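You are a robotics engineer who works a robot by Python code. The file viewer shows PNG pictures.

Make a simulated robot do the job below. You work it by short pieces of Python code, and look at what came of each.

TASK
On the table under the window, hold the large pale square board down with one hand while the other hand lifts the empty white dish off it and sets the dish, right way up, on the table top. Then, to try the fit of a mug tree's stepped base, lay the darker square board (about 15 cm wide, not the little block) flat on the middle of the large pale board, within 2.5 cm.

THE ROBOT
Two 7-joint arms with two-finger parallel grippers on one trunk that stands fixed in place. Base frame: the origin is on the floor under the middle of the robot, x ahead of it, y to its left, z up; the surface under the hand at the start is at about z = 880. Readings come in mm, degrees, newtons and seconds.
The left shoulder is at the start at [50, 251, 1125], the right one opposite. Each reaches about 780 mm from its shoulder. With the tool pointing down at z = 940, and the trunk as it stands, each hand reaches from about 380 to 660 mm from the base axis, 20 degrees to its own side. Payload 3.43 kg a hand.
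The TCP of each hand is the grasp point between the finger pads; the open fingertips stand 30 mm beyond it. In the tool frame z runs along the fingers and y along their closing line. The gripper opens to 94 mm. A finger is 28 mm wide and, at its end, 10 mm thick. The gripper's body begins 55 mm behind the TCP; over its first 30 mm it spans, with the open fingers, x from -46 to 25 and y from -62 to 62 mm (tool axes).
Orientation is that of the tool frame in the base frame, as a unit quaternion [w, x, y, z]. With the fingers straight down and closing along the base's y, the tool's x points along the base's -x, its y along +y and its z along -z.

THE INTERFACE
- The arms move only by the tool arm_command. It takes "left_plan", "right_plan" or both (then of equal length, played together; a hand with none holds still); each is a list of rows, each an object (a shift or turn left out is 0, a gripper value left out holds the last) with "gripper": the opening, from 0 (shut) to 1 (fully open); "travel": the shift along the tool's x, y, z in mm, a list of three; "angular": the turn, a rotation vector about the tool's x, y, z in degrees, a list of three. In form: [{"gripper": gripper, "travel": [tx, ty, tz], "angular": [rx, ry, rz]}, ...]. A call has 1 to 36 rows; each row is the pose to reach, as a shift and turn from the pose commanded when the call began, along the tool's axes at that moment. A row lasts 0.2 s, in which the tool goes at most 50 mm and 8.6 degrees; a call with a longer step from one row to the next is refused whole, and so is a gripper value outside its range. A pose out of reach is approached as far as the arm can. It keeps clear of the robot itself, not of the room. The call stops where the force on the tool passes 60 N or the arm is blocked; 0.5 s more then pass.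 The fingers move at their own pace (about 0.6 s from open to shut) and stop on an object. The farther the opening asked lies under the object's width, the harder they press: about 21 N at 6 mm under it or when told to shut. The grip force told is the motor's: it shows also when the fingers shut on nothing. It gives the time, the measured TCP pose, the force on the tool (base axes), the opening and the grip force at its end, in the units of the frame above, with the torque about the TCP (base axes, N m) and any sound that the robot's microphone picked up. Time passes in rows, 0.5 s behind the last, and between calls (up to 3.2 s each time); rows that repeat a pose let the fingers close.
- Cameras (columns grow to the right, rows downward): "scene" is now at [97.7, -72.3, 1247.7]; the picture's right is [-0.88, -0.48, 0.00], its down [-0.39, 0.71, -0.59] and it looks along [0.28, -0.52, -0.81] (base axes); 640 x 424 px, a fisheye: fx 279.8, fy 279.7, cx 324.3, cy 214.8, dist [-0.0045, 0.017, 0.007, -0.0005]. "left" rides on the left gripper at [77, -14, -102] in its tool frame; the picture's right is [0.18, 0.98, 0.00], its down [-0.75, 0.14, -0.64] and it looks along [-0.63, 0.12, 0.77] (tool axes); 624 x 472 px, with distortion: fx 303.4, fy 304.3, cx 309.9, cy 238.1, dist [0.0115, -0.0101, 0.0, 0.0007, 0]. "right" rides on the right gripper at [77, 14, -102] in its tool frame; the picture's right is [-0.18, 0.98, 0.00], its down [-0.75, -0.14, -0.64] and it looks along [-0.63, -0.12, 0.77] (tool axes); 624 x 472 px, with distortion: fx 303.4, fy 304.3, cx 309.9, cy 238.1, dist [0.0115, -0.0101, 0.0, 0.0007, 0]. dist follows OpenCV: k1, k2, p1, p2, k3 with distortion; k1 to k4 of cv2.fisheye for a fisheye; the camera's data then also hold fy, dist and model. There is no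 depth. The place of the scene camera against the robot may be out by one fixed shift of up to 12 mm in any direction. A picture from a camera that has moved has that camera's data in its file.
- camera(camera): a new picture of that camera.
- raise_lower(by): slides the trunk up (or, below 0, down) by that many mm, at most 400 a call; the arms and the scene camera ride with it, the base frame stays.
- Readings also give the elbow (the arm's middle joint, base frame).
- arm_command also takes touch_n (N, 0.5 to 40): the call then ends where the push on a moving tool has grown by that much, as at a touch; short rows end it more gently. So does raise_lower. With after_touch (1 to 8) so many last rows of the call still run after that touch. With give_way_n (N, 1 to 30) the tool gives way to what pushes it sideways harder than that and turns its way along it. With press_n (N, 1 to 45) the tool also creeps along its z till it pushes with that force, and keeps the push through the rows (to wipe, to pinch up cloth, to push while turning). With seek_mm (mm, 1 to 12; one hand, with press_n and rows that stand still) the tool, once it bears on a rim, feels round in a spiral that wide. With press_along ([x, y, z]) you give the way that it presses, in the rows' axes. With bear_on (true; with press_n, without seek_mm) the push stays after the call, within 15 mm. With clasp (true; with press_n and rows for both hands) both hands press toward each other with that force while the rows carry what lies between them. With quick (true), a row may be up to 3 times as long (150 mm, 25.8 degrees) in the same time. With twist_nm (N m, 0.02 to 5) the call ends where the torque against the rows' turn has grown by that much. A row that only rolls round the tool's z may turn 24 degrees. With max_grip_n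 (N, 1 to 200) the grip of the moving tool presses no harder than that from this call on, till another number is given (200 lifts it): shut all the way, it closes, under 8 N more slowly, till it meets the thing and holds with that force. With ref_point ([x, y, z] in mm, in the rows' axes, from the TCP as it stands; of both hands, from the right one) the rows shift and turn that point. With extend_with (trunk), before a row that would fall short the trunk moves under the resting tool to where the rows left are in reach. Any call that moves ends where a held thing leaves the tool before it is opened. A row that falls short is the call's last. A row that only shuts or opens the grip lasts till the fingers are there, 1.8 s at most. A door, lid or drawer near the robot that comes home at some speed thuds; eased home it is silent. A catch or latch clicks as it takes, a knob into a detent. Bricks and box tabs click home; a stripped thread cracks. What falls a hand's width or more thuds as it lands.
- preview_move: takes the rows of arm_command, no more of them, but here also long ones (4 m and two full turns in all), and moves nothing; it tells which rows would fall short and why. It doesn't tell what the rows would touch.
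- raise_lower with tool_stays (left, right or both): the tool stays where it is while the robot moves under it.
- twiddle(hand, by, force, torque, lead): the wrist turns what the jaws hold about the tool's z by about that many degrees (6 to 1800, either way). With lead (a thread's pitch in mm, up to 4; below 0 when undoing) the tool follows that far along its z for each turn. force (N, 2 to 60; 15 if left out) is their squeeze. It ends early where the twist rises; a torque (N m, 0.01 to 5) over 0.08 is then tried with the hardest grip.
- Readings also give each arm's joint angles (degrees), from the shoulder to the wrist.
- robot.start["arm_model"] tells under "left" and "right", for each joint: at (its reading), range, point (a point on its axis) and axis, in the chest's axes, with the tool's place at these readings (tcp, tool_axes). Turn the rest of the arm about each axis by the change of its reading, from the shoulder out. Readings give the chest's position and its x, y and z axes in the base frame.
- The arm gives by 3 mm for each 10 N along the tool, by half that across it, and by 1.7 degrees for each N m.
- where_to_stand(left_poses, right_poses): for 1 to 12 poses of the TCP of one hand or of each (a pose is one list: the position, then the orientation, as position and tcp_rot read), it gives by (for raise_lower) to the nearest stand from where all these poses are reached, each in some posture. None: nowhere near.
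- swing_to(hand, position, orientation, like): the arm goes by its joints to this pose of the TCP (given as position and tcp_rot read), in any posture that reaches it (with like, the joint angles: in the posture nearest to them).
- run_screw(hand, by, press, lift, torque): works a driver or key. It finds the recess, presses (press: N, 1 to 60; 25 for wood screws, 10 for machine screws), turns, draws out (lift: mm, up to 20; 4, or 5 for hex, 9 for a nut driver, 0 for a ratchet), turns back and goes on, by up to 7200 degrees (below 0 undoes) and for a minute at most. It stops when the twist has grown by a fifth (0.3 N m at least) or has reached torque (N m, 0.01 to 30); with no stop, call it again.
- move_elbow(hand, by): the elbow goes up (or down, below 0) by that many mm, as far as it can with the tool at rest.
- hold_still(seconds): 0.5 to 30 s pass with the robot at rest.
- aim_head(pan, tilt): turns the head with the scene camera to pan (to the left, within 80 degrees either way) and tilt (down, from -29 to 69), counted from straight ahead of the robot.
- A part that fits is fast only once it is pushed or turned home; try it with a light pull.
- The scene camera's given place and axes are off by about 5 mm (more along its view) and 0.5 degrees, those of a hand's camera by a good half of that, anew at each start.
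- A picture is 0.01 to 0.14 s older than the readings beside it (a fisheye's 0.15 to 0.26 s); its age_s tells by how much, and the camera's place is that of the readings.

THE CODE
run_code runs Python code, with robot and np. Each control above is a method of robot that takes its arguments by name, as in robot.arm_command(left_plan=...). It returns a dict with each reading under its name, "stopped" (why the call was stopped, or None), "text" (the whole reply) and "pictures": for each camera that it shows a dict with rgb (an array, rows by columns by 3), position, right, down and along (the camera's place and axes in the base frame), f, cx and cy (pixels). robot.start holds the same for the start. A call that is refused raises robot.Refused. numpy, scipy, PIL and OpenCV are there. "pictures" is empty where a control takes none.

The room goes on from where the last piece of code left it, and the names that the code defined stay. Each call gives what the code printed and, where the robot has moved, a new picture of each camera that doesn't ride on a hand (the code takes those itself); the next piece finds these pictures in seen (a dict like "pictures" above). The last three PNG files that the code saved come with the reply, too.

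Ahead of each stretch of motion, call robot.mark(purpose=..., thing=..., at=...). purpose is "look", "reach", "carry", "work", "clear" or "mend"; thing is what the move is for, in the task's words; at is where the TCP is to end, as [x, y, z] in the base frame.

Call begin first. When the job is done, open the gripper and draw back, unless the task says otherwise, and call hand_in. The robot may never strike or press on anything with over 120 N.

Request:
begin()

```text
The code runs in /workdir/runs/start0.
clock: 0.0
left_position: [336.2, -57.7, 1190.5]
left_tcp_rot: [0.0, 0.0, 1.0, -0.001]
left_contact_force: [-0.2, 0.8, 0.5]
left_ft_torque: [-0.02, -0.01, -0.01]
left_gripper_width: 93.7
left_grip_force: 0.1
left_joint angles: [124.2, -3.3, -80.0, 73.7, -58.3, 105.3, -95.5]
left_elbow: [293.0, 211.8, 1293.9]
right_position: [312.6, -421.1, 1181.4]
right_tcp_rot: [0.0, 0.001, 1.0, 0.0]
right_contact_force: [0.1, -0.5, 0.7]
right_ft_torque: [-0.02, -0.05, 0.01]
right_gripper_width: 93.9
right_grip_force: 0.1
right_joint angles: [3.5, 116.3, 25.3, 102.5, -56.1, 109.3, -156.4]
right_elbow: [59.2, -513.3, 1264.6]
trunk travel left (down, up): [-341.0, 91.0]
chest position: [1.0, -0.1, 1125.4]
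chest axes: [[1.0, 0.0, 0.0], [0.0, 1.0, 0.0], [0.0, 0.0, 1.0]]
head pan, tilt: [-61.5, 54.0]
at 0 s; pictures: scene
```

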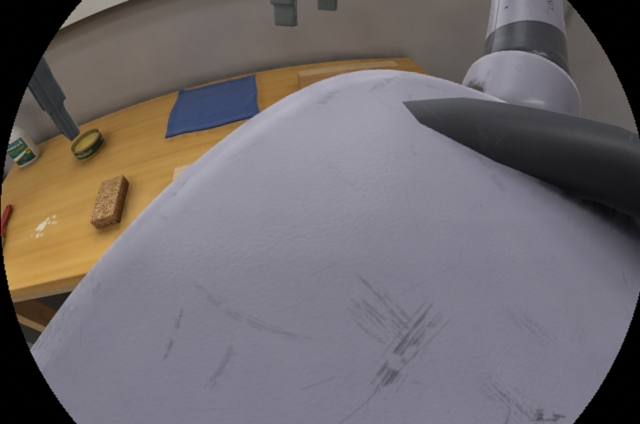

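```python
from PIL import Image
import json
print({k:v for k,v in robot.start.items() if k not in('pictures','text')})
def save(p,name,scale=1):
    im=Image.fromarray(np.asarray(p['rgb']).astype('uint8'))
    if scale!=1: im=im.resize((int(im.width*scale),int(im.height*scale)),Image.LANCZOS)
    im.save(name)
pl=robot.camera(camera='left')['pictures']['left']
pr=robot.camera(camera='right')['pictures']['right']
save(pl,'l.png',1.5);save(pr,'r.png',1.5)
print({k:v for k,v in pl.items() if k!='rgb'})
print({k:v for k,v in pr.items() if k!='rgb'})
print({k:v for k,v in robot.start['pictures']['scene'].items() if k!='rgb'})
```

```text
{'stopped': None, 'clock': 0.0, 'left_position': [336.2, -57.7, 1190.5], 'left_tcp_rot': [0.0, 0.0, 1.0, -0.001], 'left_contact_force': [-0.2, 0.8, 0.5], 'left_ft_torque': [-0.02, -0.01, -0.01], 'left_gripper_width': 93.7, 'left_grip_force': 0.1, 'left_joint angles': [124.2, -3.3, -80.0, 73.7, -58.3, 105.3, -95.5], 'left_elbow': [293.0, 211.8, 1293.9], 'right_position': [312.6, -421.1, 1181.4], 'right_tcp_rot': [0.0, 0.001, 1.0, 0.0], 'right_contact_force': [0.1, -0.5, 0.7], 'right_ft_torque': [-0.02, -0.05, 0.01], 'right_gripper_width': 93.9, 'right_grip_force': 0.1, 'right_joint angles': [3.5, 116.3, 25.3, 102.5, -56.1, 109.3, -156.4], 'right_elbow': [59.2, -513.3, 1264.6], 'trunk travel left (down, up)': [-341.0, 91.0], 'chest position': [1.0, -0.1, 1125.4], 'chest axes': [[1.0, 0.0, 0.0], [0.0, 1.0, 0.0], [0.0, 0.0, 1.0]], 'head pan, tilt': [-61.5, 54.0], 'arm_model': {'left': {'at': [124.17, -3.31, -80.04, 73.66, -58.3, 105.29, -95.52], 'range': [[-66.0, 170.0], [-23.0, 147.0], [-147.0, 147.0], [2.0, 144.0], [-164.0, 164.0], [-115.0, 115.0], [-172.0, 172.0]], 'point': [[50.0, 186.7, 0.0], [50.0, 251.1, 0.0], [123.7, 246.0, 50.1], [292.9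, 214.3, 169.1], [318.3, 130.3, 203.6], [336.7, -57.7, 255.3], [336.7, -57.8, 200.3]], 'axis': [[0.0, -1.0, 0.0], [-0.5616, 0.0, 0.8274], [-0.826, 0.0578, -0.5606], [0.5449, -0.1726, -0.8206], [-0.094, 0.9598, -0.2644], [0.9952, 0.0975, 0.0], [-0.0001, 0.0007, 1.0]], 'slides': [False, False, False, False, False, False, False], 'tcp': [336.7, -57.9, 65.3], 'tool_axes': [[-1.0, -0.0014, 0.0], [-0.0014, 1.0, -0.0007], [0.0001, -0.0007, -1.0]]}, 'right': {'at': [3.55, 116.29, 25.26, 102.53, -56.06, 109.34, -156.35], 'range': [[-66.0, 170.0], [-23.0, 147.0], [-147.0, 147.0], [2.0, 144.0], [-164.0, 164.0], [-115.0, 115.0], [-172.0, 172.0]], 'point': [[50.0, -186.7, 0.0], [50.0, -251.1, 0.0], [47.6, -331.2, 39.5], [59.4, -514.2, 140.3], [142.3, -495.9, 181.4], [311.5, -421.7, 246.3], [311.5, -421.7, 191.3]], 'axis': [[0.0, -1.0, 0.0], [-0.9981, 0.0, -0.0619], [-0.0274, -0.8966, 0.442], [-0.4761, 0.4005, 0.7829], [0.864, 0.3791, 0.3315], [-0.4019, 0.9157, 0.0003], [0.0002, 0.0004, -1.0]], 'slides': [False, False, False, False, False, False, False], 'tcp': [311.6, -421.6, 56.3], 'tool_axes': [[-1.0, -0.0008, -0.0002], [-0.0008, 1.0, 0.0004], [0.0002, 0.0004, -1.0]]}}}
{'position': array([ 259.9,  -72.4, 1292.4]), 'right': array([-0.1853,  0.9827, -0.0019]), 'down': array([0.754 , 0.1434, 0.641 ]), 'along': array([ 0.6302,  0.1173, -0.7675]), 'f': 303.4, 'cx': 309.9, 'cy': 238.1, 'fy': 304.3, 'dist': array([ 0.0115, -0.0101,  0.    ,  0.0007,  0.    ]), 'model': 'radial', 'age_s': 0.057}
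{'position': array([ 234.6, -408. , 1282.6]), 'right': array([0.1832, 0.9831, 0.0014]), 'down': array([ 0.7556, -0.1417,  0.6395]), 'along': array([ 0.6289, -0.1162, -0.7688]), 'f': 303.4, 'cx': 309.9, 'cy': 238.1, 'fy': 304.3, 'dist': array([ 0.0115, -0.0101,  0.    ,  0.0007,  0.    ]), 'model': 'radial', 'age_s': 0.049}
{'position': array([  97.7,  -72.3, 1247.7]), 'right': array([-0.8788, -0.4772,  0.    ]), 'down': array([-0.3861,  0.7111, -0.5876]), 'along': array([ 0.2804, -0.5164, -0.8091]), 'f': 279.8, 'cx': 324.3, 'cy': 214.8, 'fy': 279.7, 'dist': array([-0.0045,  0.017 ,  0.007 , -0.0005]), 'model': 'fisheye', 'age_s': 0.222}
at 0 s; pictures: l.png, r.png
```

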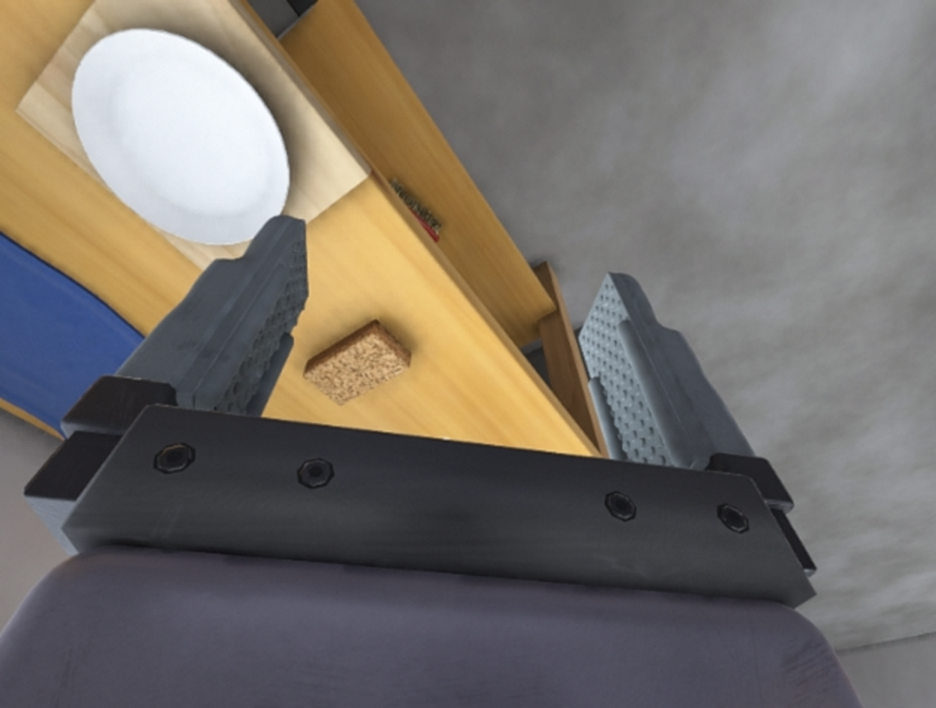

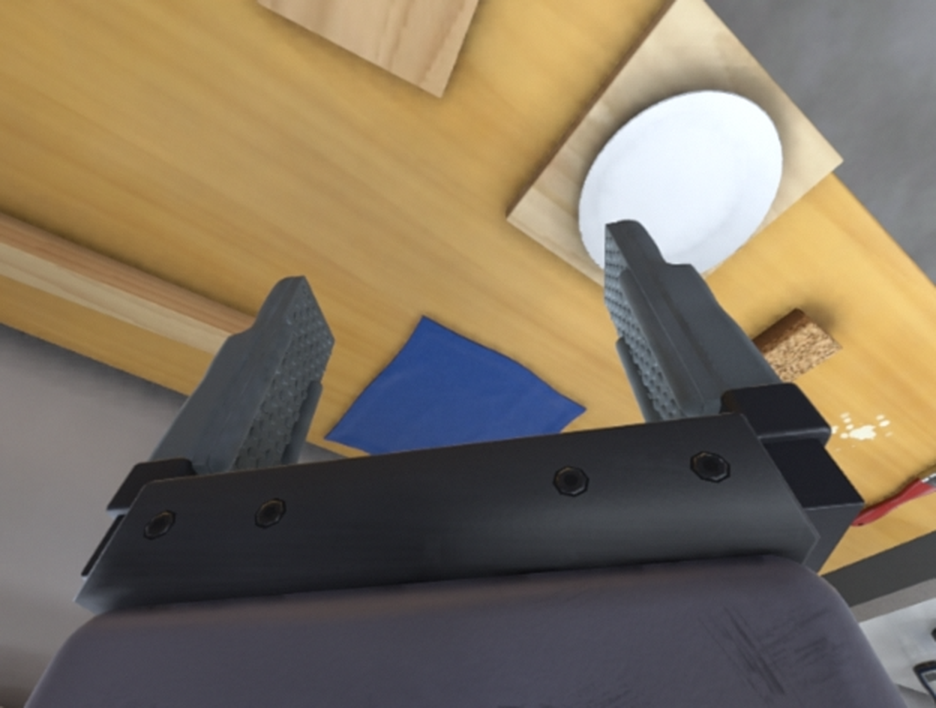

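```python
import cv2
from scipy.spatial.transform import Rotation as Rot
def Kd(p):
    return np.array([[p['f'],0,p['cx']],[0,p.get('fy',p['f']),p['cy']],[0,0,1.]]),np.array(p['dist'],float)
def Rc(p):
    M=np.stack([p['right'],p['down'],p['along']],1)
    u,s,vt=np.linalg.svd(M); return u@vt
def ray(p,uv):
    K,d=Kd(p); uv=np.array(uv,float).reshape(-1,1,2)
    n=(cv2.fisheye.undistortPoints(uv,K,d) if p['model']=='fisheye' else cv2.undistortPoints(uv,K,d)).reshape(-1,2)
    r=np.c_[n,np.ones(len(n))]@Rc(p).T
    return r/np.linalg.norm(r,axis=1,keepdims=True)
def onz(p,uv,z):
    r=ray(p,uv); o=np.array(p['position'])
    return o+r*((z-o[2])/r[:,2])[:,None]
def proj(p,P):
    K,d=Kd(p); P=np.array(P,float).reshape(-1,3)
    c=(P-p['position'])@Rc(p)
    bad=c[:,2]<1e-3
    c[bad,2]=1e-3
    if p['model']=='fisheye':
        uv=cv2.fisheye.projectPoints(c.reshape(-1,1,3),np.zeros(3),np.zeros(3),K,d)[0].reshape(-1,2)
    else:
        uv=cv2.projectPoints(c.reshape(-1,1,3),np.zeros(3),np.zeros(3),K,d)[0].reshape(-1,2)
        bad|=(np.hypot(c[:,0],c[:,1])/c[:,2]>1.6)
    uv[bad]=-1e4
    return uv
def tri(obs):
    A=np.zeros((3,3));b=np.zeros(3);L=[]
    for p,uv in obs:
        r=ray(p,uv)[0];M=np.eye(3)-np.outer(r,r);A+=M;b+=M@p['position'];L.append((M,p['position']))
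    X=np.linalg.solve(A,b)
    return X,[round(float(np.linalg.norm(M@(X-o))),1) for M,o in L]
def ortho(p,z,xr=(-200,800),yr=(-900,200),s=1.0,name=None,grid=100):
    # up=+x, left=+y
    xs=np.arange(xr[1],xr[0],-1/s); ys=np.arange(yr[1],yr[0],-1/s)
    X,Y=np.meshgrid(xs,ys,indexing='ij')
    uv=proj(p,np.c_[X.ravel(),Y.ravel(),np.full(X.size,z)]).reshape(*X.shape,2).astype('float32')
    im=cv2.remap(np.asarray(p['rgb']).astype('uint8'),uv[...,0],uv[...,1],cv2.INTER_CUBIC)
    if grid:
        ov=im.copy()
        for x in range(int(np.ceil(xr[0]/grid)*grid),xr[1],grid):
            r=int((xr[1]-x)*s);cv2.line(ov,(0,r),(im.shape[1],r),(0,255,255),1);cv2.putText(im,str(x),(2,r-2),0,0.45,(255,0,0),1);cv2.putText(ov,str(x),(2,r-2),0,0.45,(255,0,0),1)
        for y in range(int(np.ceil(yr[0]/grid)*grid),yr[1],grid):
            c=int((yr[1]-y)*s);cv2.line(ov,(c,0),(c,im.shape[0]),(0,255,255),1);cv2.putText(im,str(y),(c+2,12),0,0.45,(255,0,0),1);cv2.putText(ov,str(y),(c+2,12),0,0.45,(255,0,0),1)
        im=cv2.addWeighted(im,0.7,ov,0.3,0)
    if name: Image.fromarray(im).save(name)
    return im
ps0=robot.start['pictures']['scene']
ortho(pl,880,name='ol.png');ortho(pr,880,name='or.png');ortho(ps0,880,name='os.png')
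print(tri([(pl,np.array([17,110])/1.5),(pr,np.array([508,217])/1.5)]))
print(tri([(pl,np.array([369,175])/1.5),(pr,np.array([843,160])/1.5)]))
```

```text
(array([ 400.59938189, -400.02696101,  899.93968378]), [1.5, 1.5])
(array([ 402.06156194, -128.86656565,  898.63597629]), [0.1, 0.1])
at 0 s; pictures: ol.png, or.png, os.png
```

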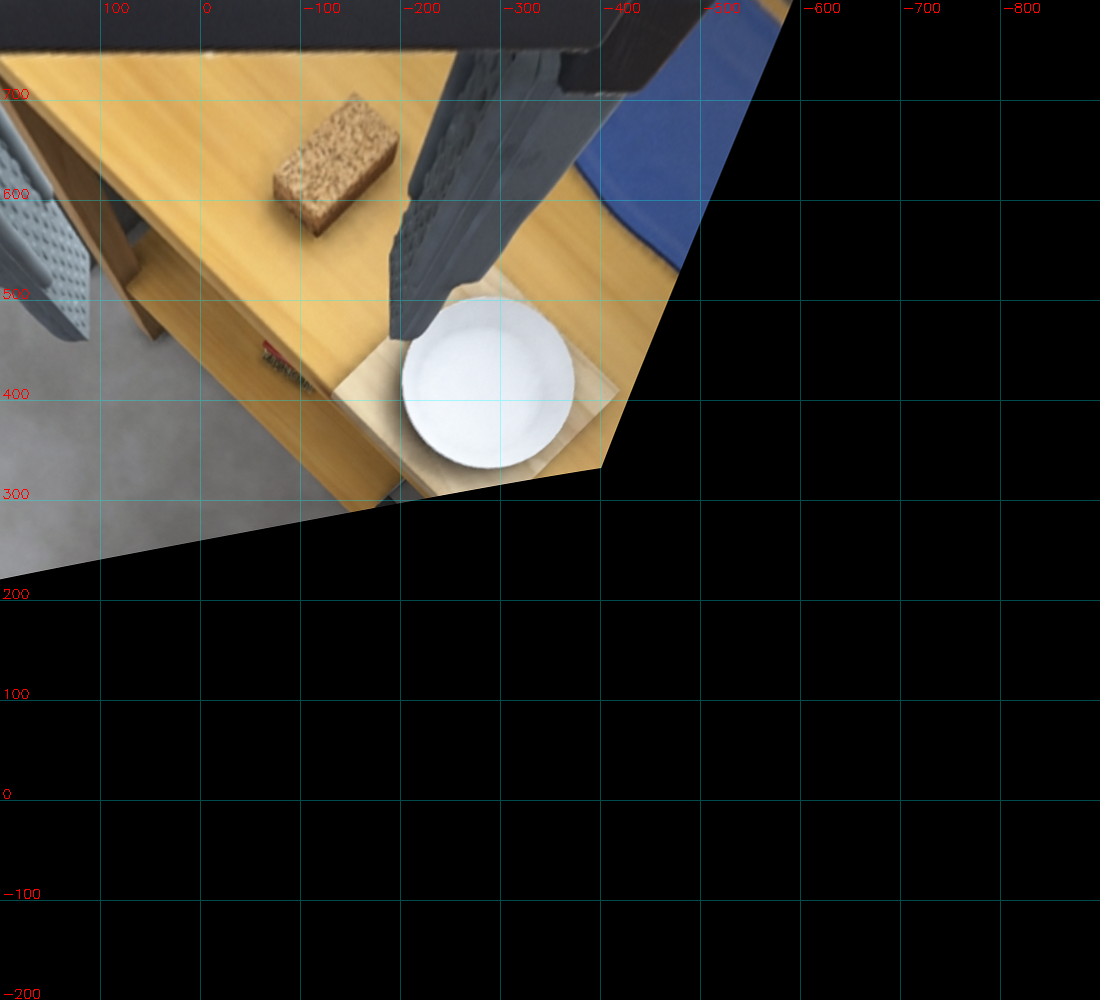

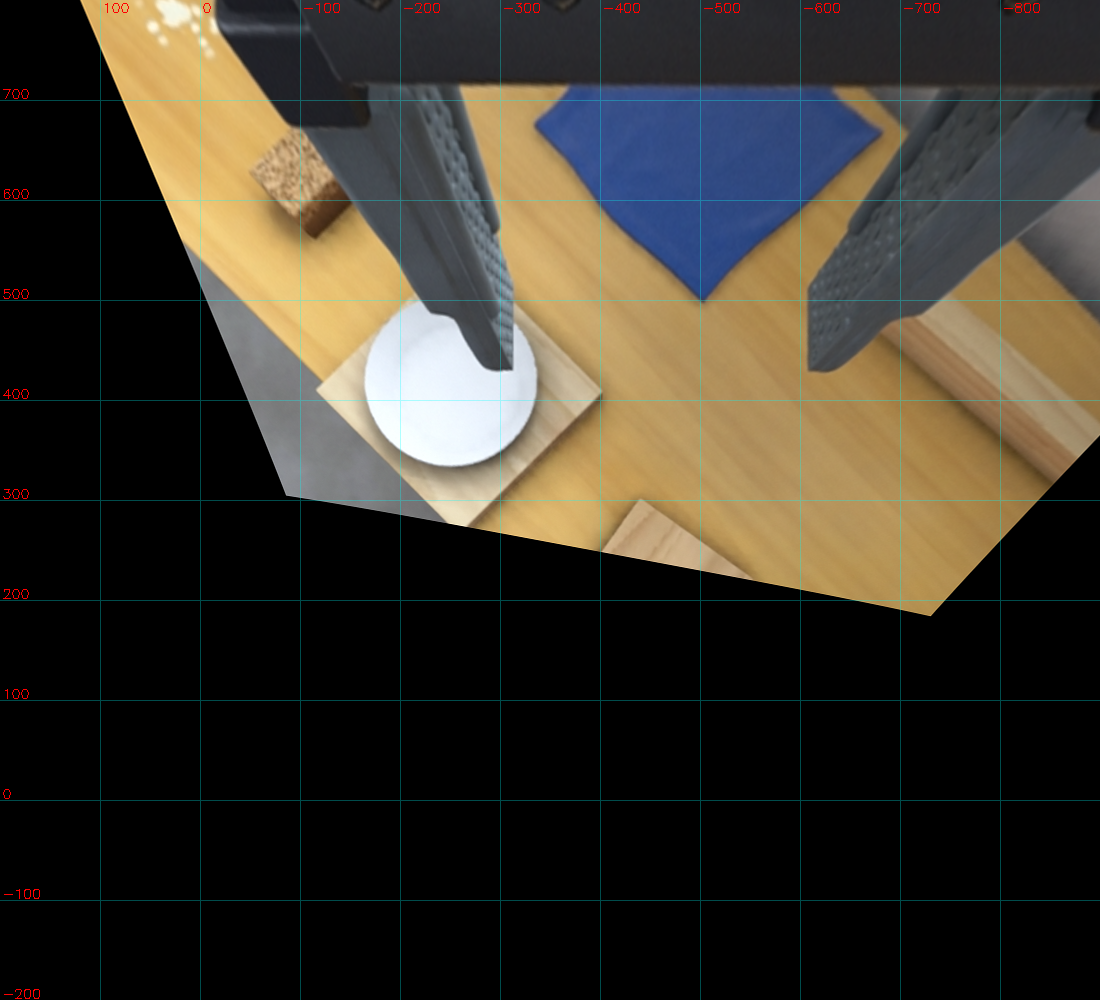

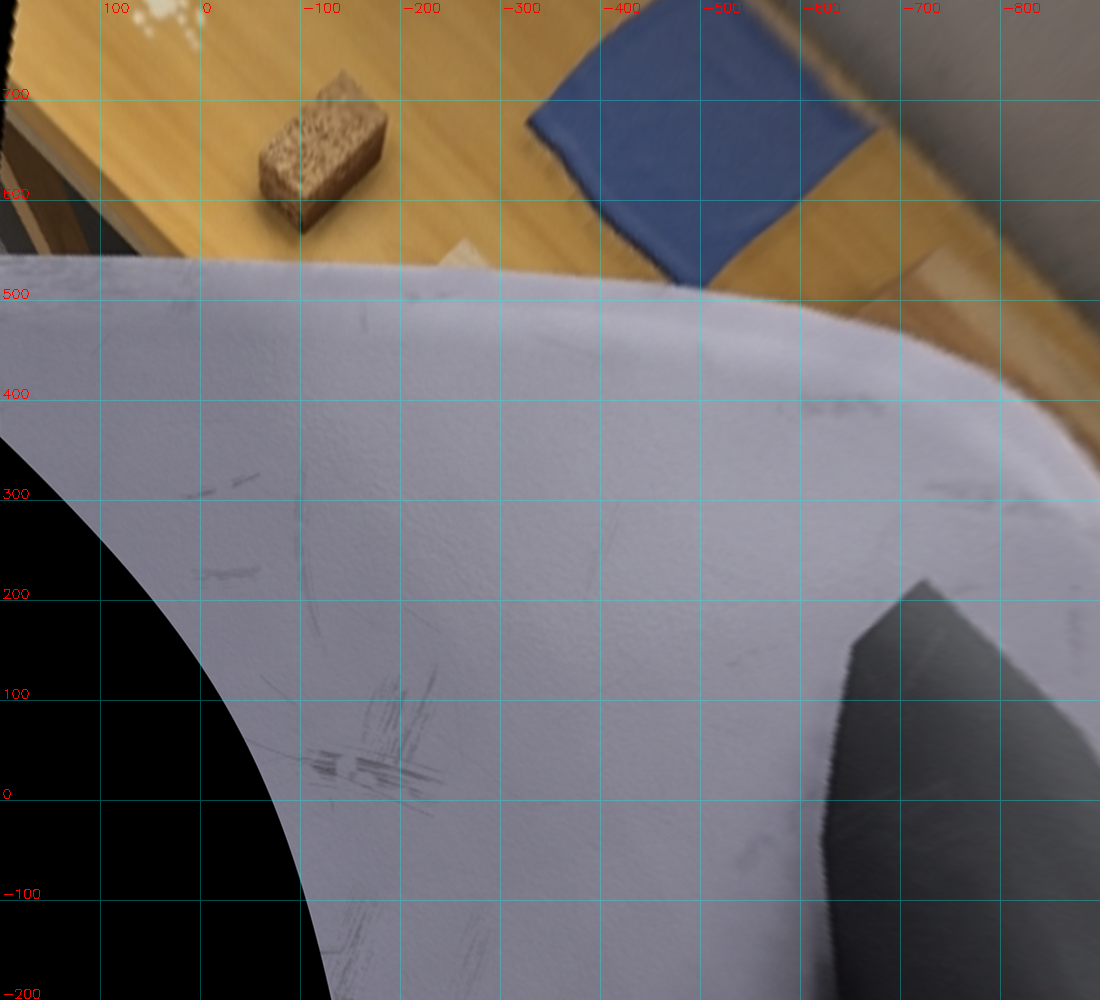

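```python
robot.mark(purpose="look",thing="large pale square board and white dish",at=[336.2,-57.7,1190.5])
r=robot.aim_head(pan=-20,tilt=42)
print(r['text'])
ps1=robot.camera(camera='scene')['pictures']['scene']
print({k:v for k,v in ps1.items() if k!='rgb'})
save(ps1,'s.png',2)
ortho(ps1,880,name='os.png')
```

```text
clock: 1.5
left_position: [336.2, -57.6, 1190.5]
left_tcp_rot: [0.0, 0.0, 1.0, -0.001]
left_contact_force: [0.2, -0.6, 0.9]
left_ft_torque: [0.01, -0.01, -0.01]
left_gripper_width: 93.7
left_grip_force: 0.1
left_joint angles: [124.2, -3.3, -80.0, 73.7, -58.3, 105.3, -95.5]
left_elbow: [293.0, 211.8, 1293.9]
right_position: [312.6, -421.1, 1181.4]
right_tcp_rot: [0.0, 0.001, 1.0, 0.0]
right_contact_force: [0.0, -0.1, 0.0]
right_ft_torque: [0.0, 0.02, -0.02]
right_gripper_width: 93.9
right_grip_force: 0.2
right_joint angles: [3.5, 116.3, 25.3, 102.5, -56.1, 109.3, -156.3]
right_elbow: [59.2, -513.3, 1264.6]
trunk travel left (down, up): [-341.0, 91.0]
chest position: [1.0, -0.1, 1125.4]
chest axes: [[1.0, 0.0, 0.0], [0.0, 1.0, 0.0], [0.0, 0.0, 1.0]]
head pan, tilt: [-19.9, 42.0]
{'position': array([ 147.9,  -32.4, 1266.3]), 'right': array([-0.3407, -0.9402,  0.    ]), 'down': array([-0.6293,  0.228 , -0.7429]), 'along': array([ 0.6985, -0.2531, -0.6694]), 'f': 279.8, 'cx': 324.3, 'cy': 214.8, 'fy': 279.7, 'dist': array([-0.0045,  0.017 ,  0.007 , -0.0005]), 'model': 'fisheye', 'age_s': 0.208}
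at 1 s; pictures: scene, s.png, os.png
```

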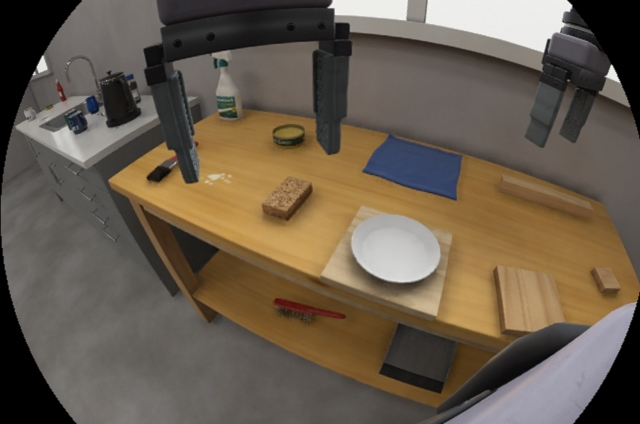

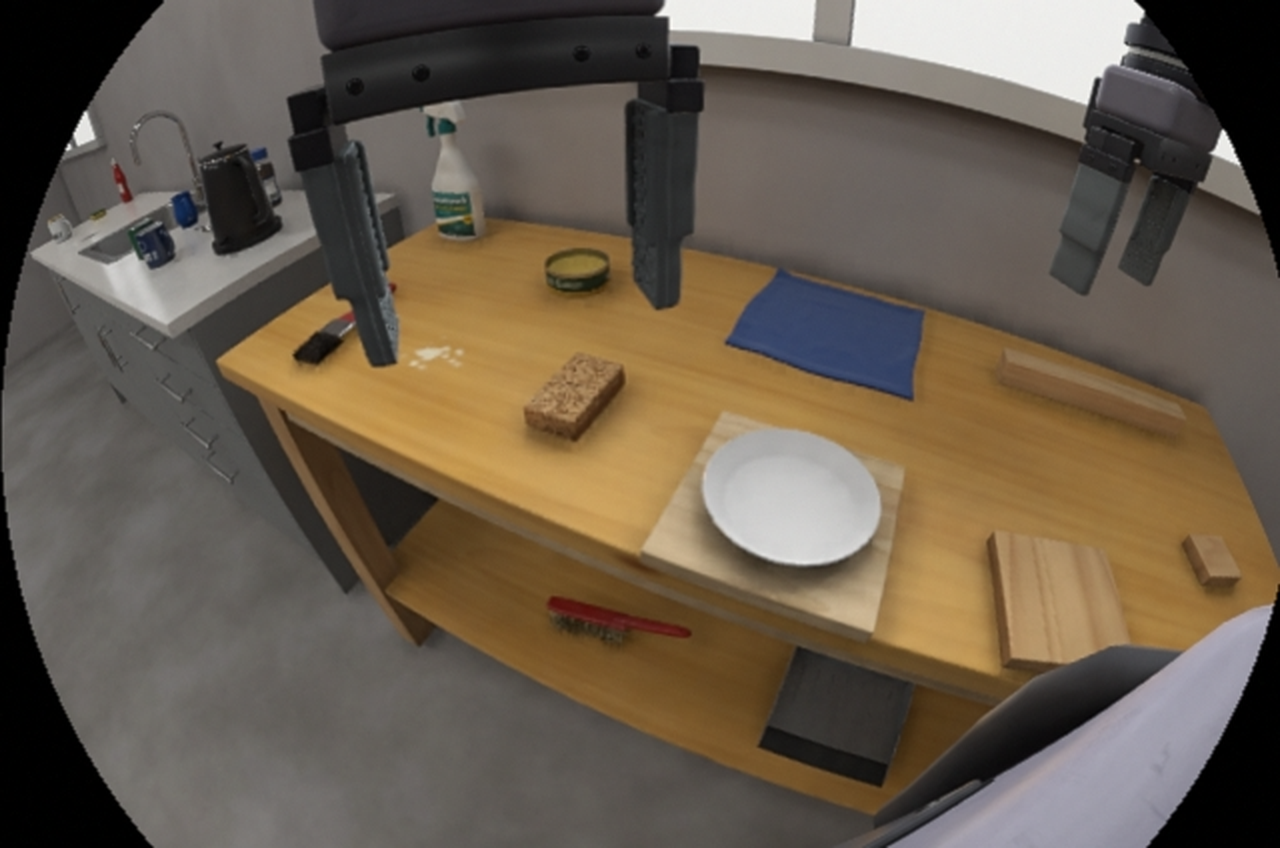

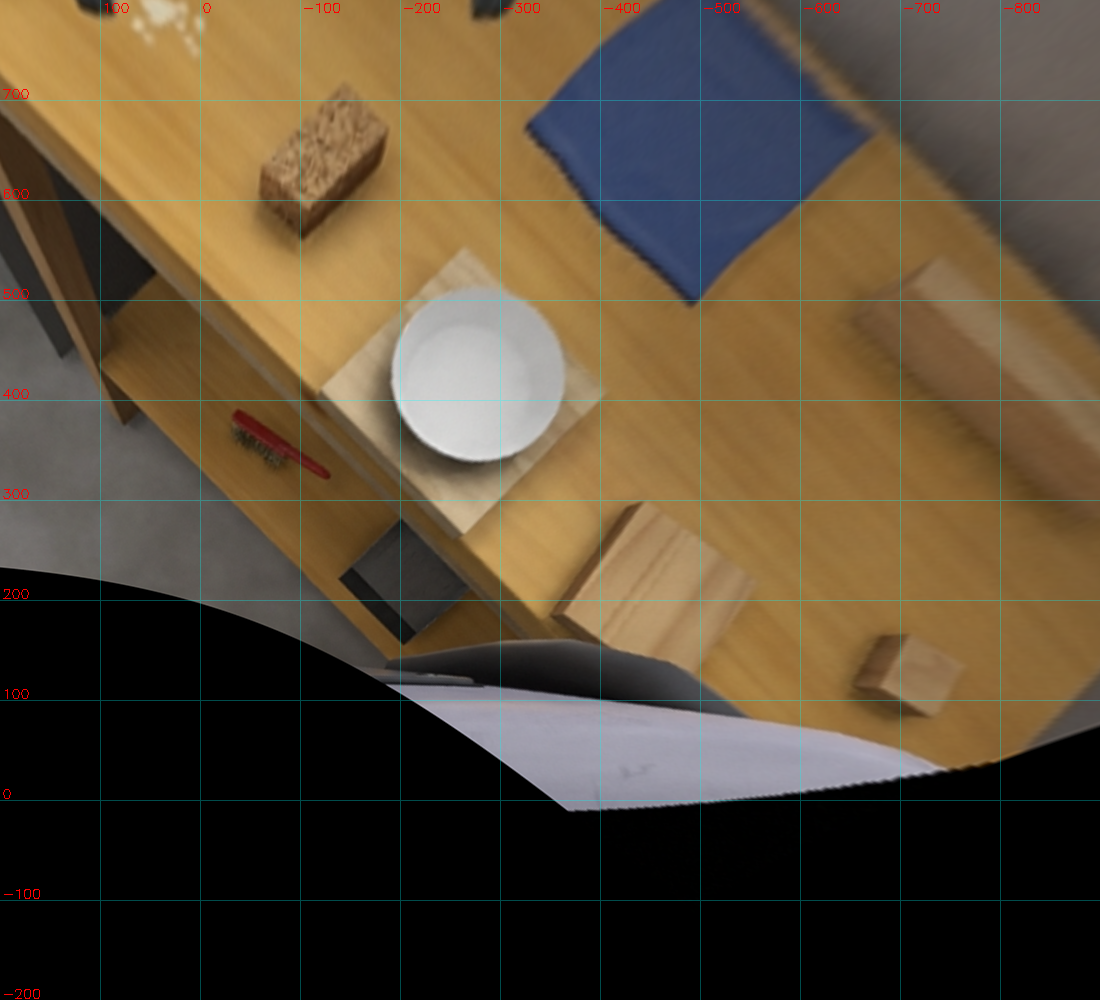

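```python
def crop(p,box,s,name,pts=None):
    im=np.asarray(p['rgb']).astype('uint8')[box[1]:box[3],box[0]:box[2]]
    im=cv2.resize(im,None,fx=s,fy=s,interpolation=cv2.INTER_CUBIC)
    for u in range((box[0]//10+1)*10,box[2],10):
        c=int((u-box[0]+0.5)*s); cv2.line(im,(c,0),(c,6),(255,0,0),1)
        if u%20==0: cv2.putText(im,str(u),(c-12,18),0,0.4,(255,0,0),1)
    for v in range((box[1]//10+1)*10,box[3],10):
        c=int((v-box[1]+0.5)*s); cv2.line(im,(0,c),(6,c),(255,0,0),1)
        if v%20==0: cv2.putText(im,str(v),(8,c+4),0,0.4,(255,0,0),1)
    if pts is not None:
        for u,v in proj(p,pts):
            cv2.circle(im,(int((u-box[0]+0.5)*s),int((v-box[1]+0.5)*s)),1,(255,0,255),-1)
    Image.fromarray(im).save(name)
def avgpic(cam,n=5):
    L=[robot.camera(camera=cam)['pictures'][cam] for i in range(n)]
    p=dict(L[-1]); p['rgb']=np.mean([np.asarray(q['rgb'],float) for q in L],0).round().astype('uint8'); return p
ps1=avgpic('scene',4)
crop(ps1,(310,190,590,350),5,'a.png')
crop(pl,(0,0,290,280),4,'b.png')
crop(pr,(160,0,580,200),3.5,'c.png')
```

```text
at 1 s; pictures: a.png, b.png, c.png
```

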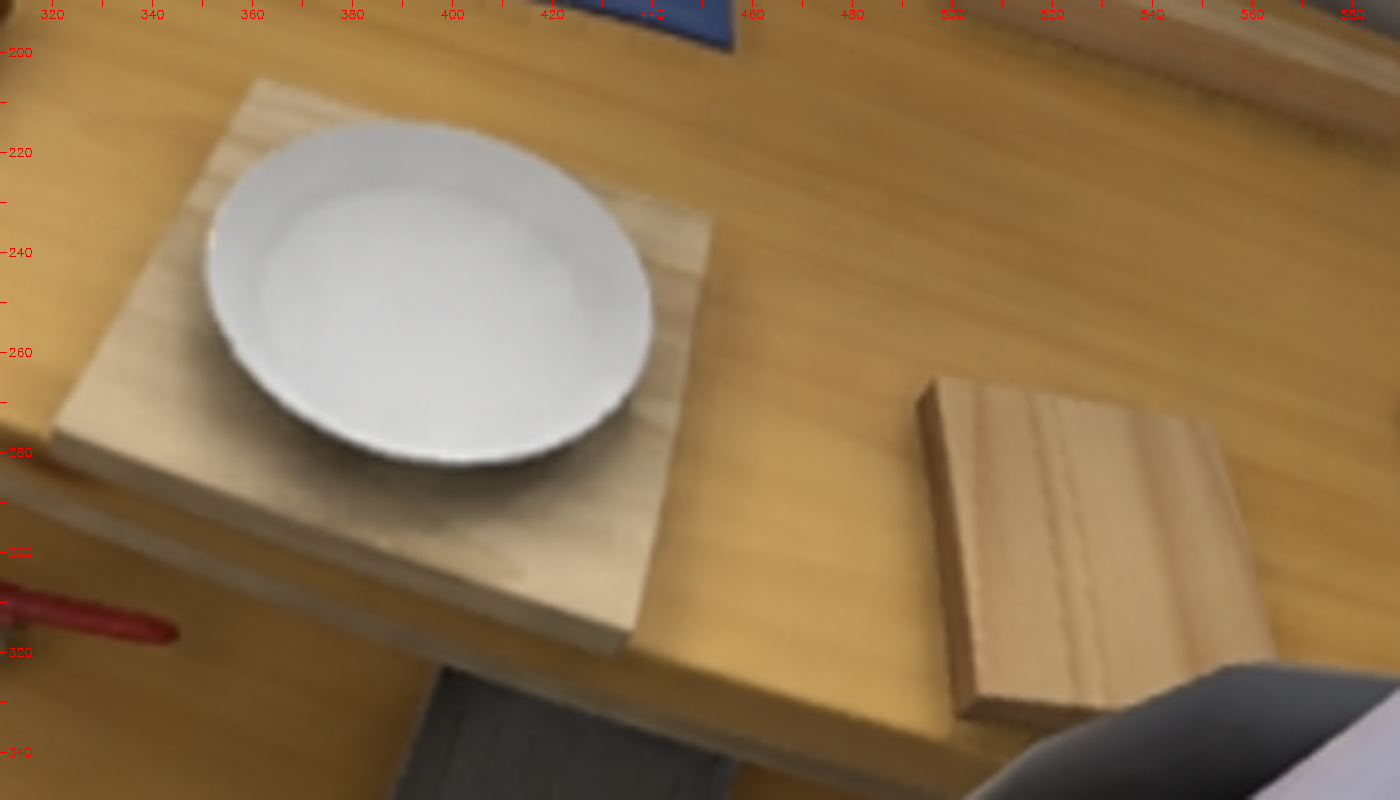

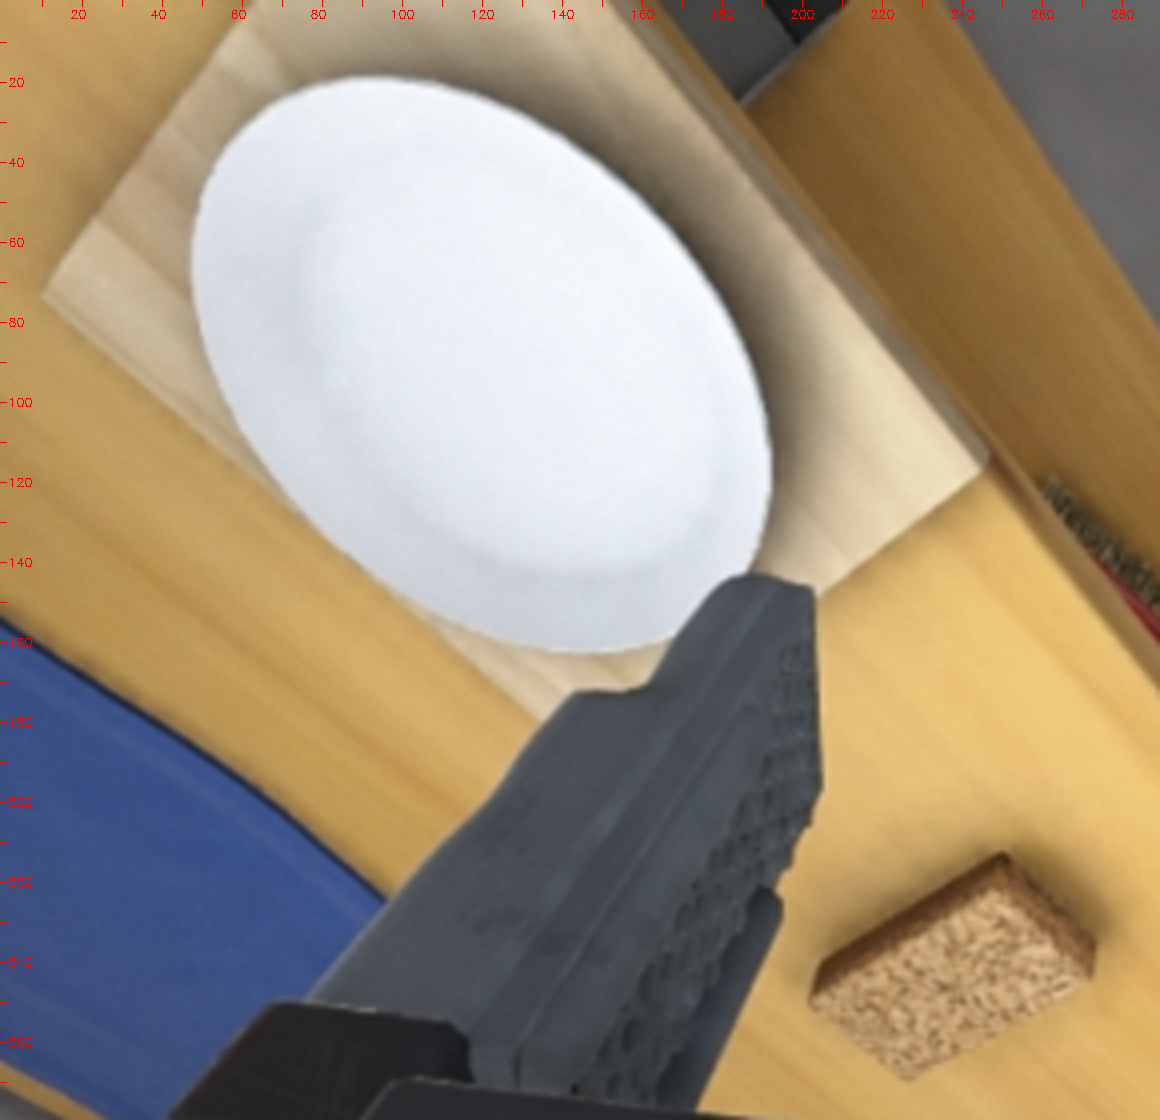

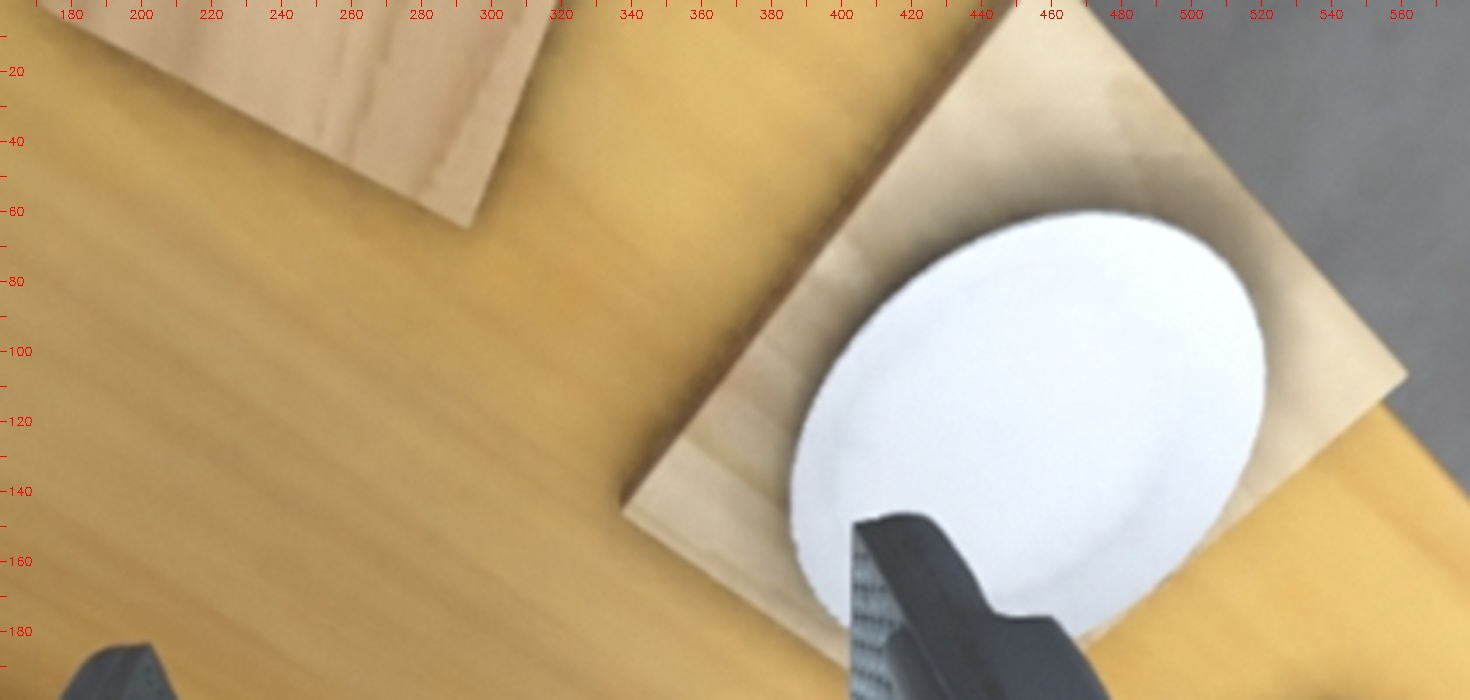

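```python
def cp(box,s): return lambda x,y: np.array([box[0]+x/s-0.5,box[1]+y/s-0.5])
A=cp((310,190),5);B=cp((0,0),4);C=cp((160,0),3.5)
cL,e=tri([(pl,B(987,465)),(pr,C(1409,375))]);print('pale FL',cL,e)
cR,e=tri([(pl,B(40,296)),(pr,C(621,511))]);print('pale BR',cR,e)
print('scene proj',proj(ps1,[cL,cR]),A(53,428),A(712,217))
print(onz(ps1,[A(53,428),A(712,217),A(258,77),A(633,632)],899))
from scipy.optimize import least_squares
def rimpts(p,box,thr):
    im=np.asarray(p['rgb']).astype(float)
    m=((im[...,2]-im[...,0])>thr)&(im.min(2)>130)
    mm=np.zeros_like(m);mm[box[1]:box[3],box[0]:box[2]]=True
    m=(m&mm).astype('uint8')
    cs,_=cv2.findContours(m,cv2.RETR_EXTERNAL,cv2.CHAIN_APPROX_NONE)
    return max(cs,key=cv2.contourArea).reshape(-1,2).astype(float)
ql=rimpts(pl,(40,10,200,170),-12); ql=ql[~((ql[:,0]>164)&(ql[:,1]>138))]
qr=rimpts(pr,(380,50,530,190),-12); qr=qr[~((qr[:,0]>398)&(qr[:,0]<472)&(qr[:,1]>140))]
qs=rimpts(ps1,(345,205,445,290),-20)
def circ(P):
    A_=np.c_[2*P[:,:2],np.ones(len(P))];b=(P[:,:2]**2).sum(1)
    s=np.linalg.lstsq(A_,b,rcond=None)[0];r=np.sqrt(s[2]+s[0]**2+s[1]**2)
    return s[:2].round(1),round(r,1),round(np.std(np.linalg.norm(P[:,:2]-s[:2],axis=1)),2)
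for z in (915,920,925,930,935):
    print(z,circ(onz(pl,ql,z)),circ(onz(pr,qr,z)),circ(onz(ps1,qs,z)))
print('dark BL',tri([(ps1,A(936,377)),(pr,C(470,229))]))
print('cloth',tri([(ps1,A(735,54)),(pr,np.array([422,316])/1.5)]))
print('cork',tri([(pl,B(1003,851)),(pr,np.array([797,309])/1.5)]))
for z in (894,898):
    print(onz(ps1,[A(936,377),A(1215,425),A(974,695),A(1277,660),A(1110,708)],z), onz(pr,[C(470,229),C(45,10),C(550,0)],z))
print('bottom',onz(ps1,[A(917,402),A(955,716),A(617,655),A(50,455)],881))
print('table edge',onz(ps1,[A(0,440),A(640,650),A(800,700),A(990,757),(110,179)],881),onz(pl,[B(1000,475),B(1160,690)],881),onz(pr,[C(1383,403),C(1470,500)],881))
```

```text
pale FL [ 401.53736421 -128.72153724  898.41375728] [0.7, 0.7]
pale BR [ 401.28718021 -402.39662191  899.79867817] [1.4, 1.4]
scene proj [[326.85642065 271.30182441]
 [455.44810566 229.06028524]] [320.1 275.1] [451.9 232.9]
[[ 397.66123541 -115.74388019  899.        ]
 [ 396.04443956 -388.49494834  899.        ]
 [ 533.99798041 -252.73108412  899.        ]
 [ 260.00810923 -252.02798759  899.        ]]
915 (array([ 403.9, -269.2]), np.float64(78.0), np.float64(0.4)) (array([ 403.3, -264.2]), np.float64(78.1), np.float64(0.43)) (array([ 399.5, -254.6]), np.float64(76.8), np.float64(0.98))
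920 (array([ 402. , -266.6]), np.float64(77.0), np.float64(0.4)) (array([ 401. , -266.2]), np.float64(77.1), np.float64(0.42)) (array([ 395.9, -251.5]), np.float64(75.7), np.float64(0.97))
925 (array([ 400.1, -264. ]), np.float64(76.0), np.float64(0.39)) (array([ 398.7, -268.1]), np.float64(76.0), np.float64(0.41)) (array([ 392.4, -248.3]), np.float64(74.6), np.float64(0.96))
930 (array([ 398.2, -261.3]), np.float64(74.9), np.float64(0.39)) (array([ 396.4, -270.1]), np.float64(75.0), np.float64(0.41)) (array([ 388.8, -245.2]), np.float64(73.5), np.float64(0.94))
935 (array([ 396.3, -258.7]), np.float64(73.9), np.float64(0.38)) (array([ 394.1, -272. ]), np.float64(73.9), np.float64(0.4)) (array([ 385.2, -242. ]), np.float64(72.5), np.float64(0.93))
dark BL (array([ 299.6609378 , -439.33049843,  884.63672855]), [1.9, 1.9])
cloth (array([ 504.65839578, -506.27493162,  868.69437299]), [1.8, 1.8])
cork (array([ 559.36448868, -116.14101071,  884.74134783]), [0.4, 0.4])
[[ 294.09303225 -429.46356401  894.        ]
 [ 214.28874807 -540.18330147  894.        ]
 [ 186.35377575 -349.47081991  894.        ]
 [ 127.356345   -476.37056425  894.        ]
 [ 154.67463291 -394.36936034  894.        ]] [[ 299.91796174 -438.21768182  894.        ]
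 [ 222.83537265 -546.94665982  894.        ]
 [ 247.56906412 -403.11088753  894.        ]]
[[ 292.52233085 -425.19750369  898.        ]
 [ 213.57546579 -534.72766568  898.        ]
 [ 185.94062748 -346.06420352  898.        ]
 [ 127.57706651 -471.60053402  898.        ]
 [ 154.6018461  -390.48035297  898.        ]] [[ 299.24562039 -437.90664031  898.        ]
 [ 222.9564702  -545.51643172  898.        ]
 [ 247.43556886 -403.16121293  898.        ]]
bottom [[ 293.67154496 -426.02596871  881.        ]
 [ 185.45771697 -348.69865706  881.        ]
 [ 260.83131046 -253.34931138  881.        ]
 [ 399.7533563  -115.20576526  881.        ]]
table edge [[ 411.13968308 -101.47827277  881.        ]
 [ 258.93120631 -261.35460948  881.        ]
 [ 218.42850865 -301.04780632  881.        ]
 [ 166.99286919 -350.78372785  881.        ]
 [ 937.67165698  398.12121099  881.        ]] [[ 409.46904056 -126.7008022   881.        ]
 [ 477.24599748  -63.27463713  881.        ]] [[ 418.78510852 -122.08352128  881.        ]
 [ 464.46444867  -76.89072282  881.        ]]
at 1 s; pictures: none, as the robot has not moved
```

```python
np.set_printoptions(precision=1,suppress=True,linewidth=160)
AM=robot.start['arm_model']
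def fk(h,q,chest=(1,0,1125.4),full=False):
    m=AM[h];R=np.eye(3);t=np.zeros(3);pts=[]
    for i in range(7):
        a=np.array(m['axis'][i]);a=a/np.linalg.norm(a);p=np.array(m['point'][i])
        pts.append(R@p+t+chest)
        Ri=Rot.from_rotvec(a*np.radians(q[i]-m['at'][i])).as_matrix()
        t=R@(p-Ri@p)+t;R=R@Ri
    P=R@np.array(m['tcp'])+t+chest; Rt=R@np.array(m['tool_axes']).T
    return (P,Rt,np.array(pts)) if full else (P,Rt)
def ik(h,P,Rt,q0,chest=(1,0,1125.4),w=0.02):
    rg=np.array(AM[h]['range']);q0=np.clip(q0,rg[:,0]+1.01,rg[:,1]-1.01)
    def f(q):
        p,R=fk(h,q,chest)
        mg=np.minimum(q-rg[:,0],rg[:,1]-q)
        return np.r_[p-P,200*Rot.from_matrix(R@Rt.T).as_rotvec(),w*0.2*(q-q0),w*3*np.maximum(0,25-mg)]
    s=least_squares(f,q0,bounds=(rg[:,0]+1,rg[:,1]-1),max_nfev=60)
    return s.x,np.linalg.norm(s.fun[:6])
def quat(R):
    x,y,z,w=Rot.from_matrix(R).as_quat();return [float(w),float(x),float(y),float(z)]
def q2R(q): return Rot.from_quat([q[1],q[2],q[3],q[0]]).as_matrix()
def Rz(a): return Rot.from_euler('z',a,degrees=True).as_matrix()
Rdown=np.diag([-1.,1,-1])
def Rside(az,pitch,cam):
    # tool points along azimuth az, pitched down; camera (tool x) to its left (cam=+1) or right (-1); jaws close in the vertical plane
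    a=np.radians(az);p=np.radians(pitch)
    z=np.array([np.cos(a)*np.cos(p),np.sin(a)*np.cos(p),-np.sin(p)]);x=cam*np.array([-np.sin(a),np.cos(a),0])
    return np.stack([x,np.cross(z,x),z],1)
def pose(P,R): return [float(v) for v in P]+quat(R)
O=np.array([401.4,-265.6,0]);U=np.array([-0.717,-0.697,0]);V=np.array([0.697,-0.717,0]);Z=np.array([0,0,1.])
def T(u,v,z): return O+u*U+v*V+z*Z
def uvz(P): P=np.array(P)-O; return np.stack([P@U,P@V,P@Z],-1)
print('floor ring',circ(onz(pl,[B(297,260),B(560,575),B(740,440),B(400,165),B(400,505),B(690,545)],903)),circ(onz(ps1,[A(258,280),A(400,187),A(585,300),A(300,205),A(520,215)],903)))
for az,du in ((-45,0),(-25,25),(0,55)):
  for cam in (1,-1):
    R=Rside(az,0,cam)
    for nm,P in (('pick',T(271+du,-138,889)),('place',T(du,-128,907))):
        r=robot.where_to_stand(right_poses=[pose(P,R)])
        print(az,cam,nm,P,r['text'])
```

```text
floor ring (array([ 403.1, -266.5]), np.float64(60.8), np.float64(1.99)) (array([ 399.3, -253.8]), np.float64(60.0), np.float64(1.64))
-45 1 pick [ 110.9 -355.5  889. ] by: 0.0
-45 1 place [ 312.2 -173.8  907. ] by: None
-45 -1 pick [ 110.9 -355.5  889. ] by: 0.0
-45 -1 place [ 312.2 -173.8  907. ] by: None
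-25 1 pick [  93. -373.  889.] by: 0.0
-25 1 place [ 294.3 -191.2  907. ] by: None
-25 -1 pick [  93. -373.  889.] by: 0.0
-25 -1 place [ 294.3 -191.2  907. ] by: None
0 1 pick [  71.5 -393.9  889. ] by: 0.0
0 1 place [ 272.7 -212.2  907. ] by: None
0 -1 pick [  71.5 -393.9  889. ] by: 0.0
0 -1 place [ 272.7 -212.2  907. ] by: None
at 1 s; pictures: scene
```

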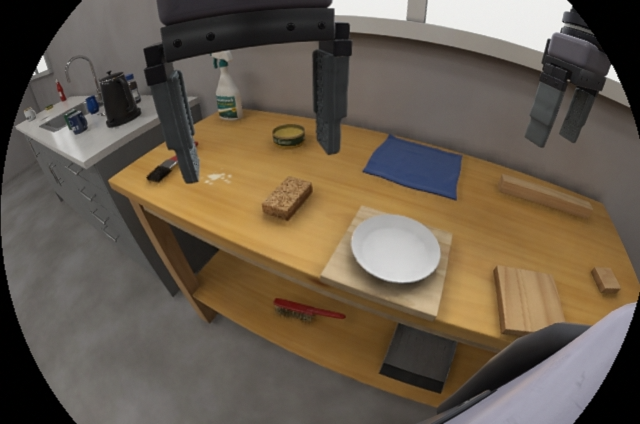

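```python
rng=np.random.default_rng(0)
def iks(h,P,R,dz=0,n=6):
    rg=np.array(AM[h]['range']);out=[]
    for i in range(n):
        q,e=ik(h,P,R,rng.uniform(rg[:,0],rg[:,1])*0.7,chest=(1,0,1125.4+dz),w=0.01)
        out.append((round(e,1),q))
    out.sort(key=lambda t:t[0]);return out
import time
t0=time.time()
for az,du in ((-45,0),(-25,25),(0,55),(20,67),(44,67)):
    R=Rside(az,0,-1);P=T(du,-125,907)
    s=[robot.where_to_stand(right_poses=[pose(P,Rside(az,pt,cam))])['by'] for pt in (0,15,30) for cam in (1,-1)]
    print('right',az,P,s,iks('right',P,R,0,3)[0],iks('right',P,R,85,3)[0])
for az,du in ((-45,0),(-65,-25),(-90,-55)):
    R=Rside(az,0,1);P=T(du,-125,907)
    s=[robot.where_to_stand(left_poses=[pose(P,Rside(az,pt,cam))])['by'] for pt in (0,15,30) for cam in (1,-1)]
    print('left',az,P,s,iks('left',P,R,0,3)[0],iks('left',P,R,85,3)[0])
print(time.time()-t0)
```

```text
right -45 [ 314.3 -176.   907. ] [None, None, -300.0, -200.0, -200.0, -100.0] (np.float64(0.0), array([ -17.1,   -0.5,  -48. ,  119.7, -102.8,  -87.5,  -17.9])) (np.float64(0.0), array([ -17.9,    1. ,  -44.7,  104.4, -101.8,  -88.3,   -0.8]))
right -25 [ 296.3 -193.4  907. ] [None, None, None, None, None, None] (np.float64(0.0), array([-29.7,  14.5, -45.1, 133.4, -96.8, -68.8, -13.2])) (np.float64(0.0), array([ -44.7,  -10.1,  -22. ,  116.7,   52. ,   41.6, -160.1]))
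right 0 [ 274.8 -214.3  907. ] [None, None, None, None, None, None] (np.float64(0.0), array([-61.1,  -6.9,  -7.5, 143. , -17.9,   7.8, -82.2])) (np.float64(0.0), array([ -52.1,   10.5,  -14.1,  124.6,   42.1,   25.5, -134.2]))
right 20 [ 266.2 -222.7  907. ] [None, 0.0, None, None, None, None] (np.float64(0.0), array([  39.7,   76.6, -122. ,  142.9,  -88.5,  -74.8,   27.5])) (np.float64(0.0), array([ -50. ,   40.4,  -17.4,  124.6,   47.8,   30.7, -123.1]))
right 44 [ 266.2 -222.7  907. ] [0.0, 0.0, None, None, -300.0, -300.0] (np.float64(0.0), array([  30.9,   90.3, -101.1,  136.5, -114.3,  -47.9,   61.3])) (np.float64(0.0), array([-42.3,   1.2,  20.9, 119.4, -69.5,  62.3, -11.7]))
left -45 [ 314.3 -176.   907. ] [0.0, None, 0.0, 0.0, 0.0, 0.0] (np.float64(0.0), array([ 18.1,   1.3, -79.6, 105.2, -52.2, -42.4, -24.9])) (np.float64(0.0), array([-17.2, -14. , -46.4,  90.5, 139. ,  -1.7, 109. ]))
left -65 [ 332.2 -158.6  907. ] [0.0, 0.0, 0.0, 0.0, 0.0, 0.0] (np.float64(0.0), array([ 24.3,  10.9, -72. , 107.1, -15.4, -17.7, -48.8])) (np.float64(0.0), array([  2.4,   1.3, -52.4,  92.3, -99.4,  12.8,  12.4]))
left -90 [ 353.7 -137.6  907. ] [0.0, 0.0, 0.0, 0.0, 0.0, 0.0] (np.float64(0.0), array([ 44.3,  17.8, -78. ,  95.6, -42.8,  16.9,  -0.4])) (np.float64(0.0), array([ 30.2,  12. , -68.7,  80.6, -45.2,  30. , -14.2]))
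9.280590295791626
at 1 s; pictures: scene
```

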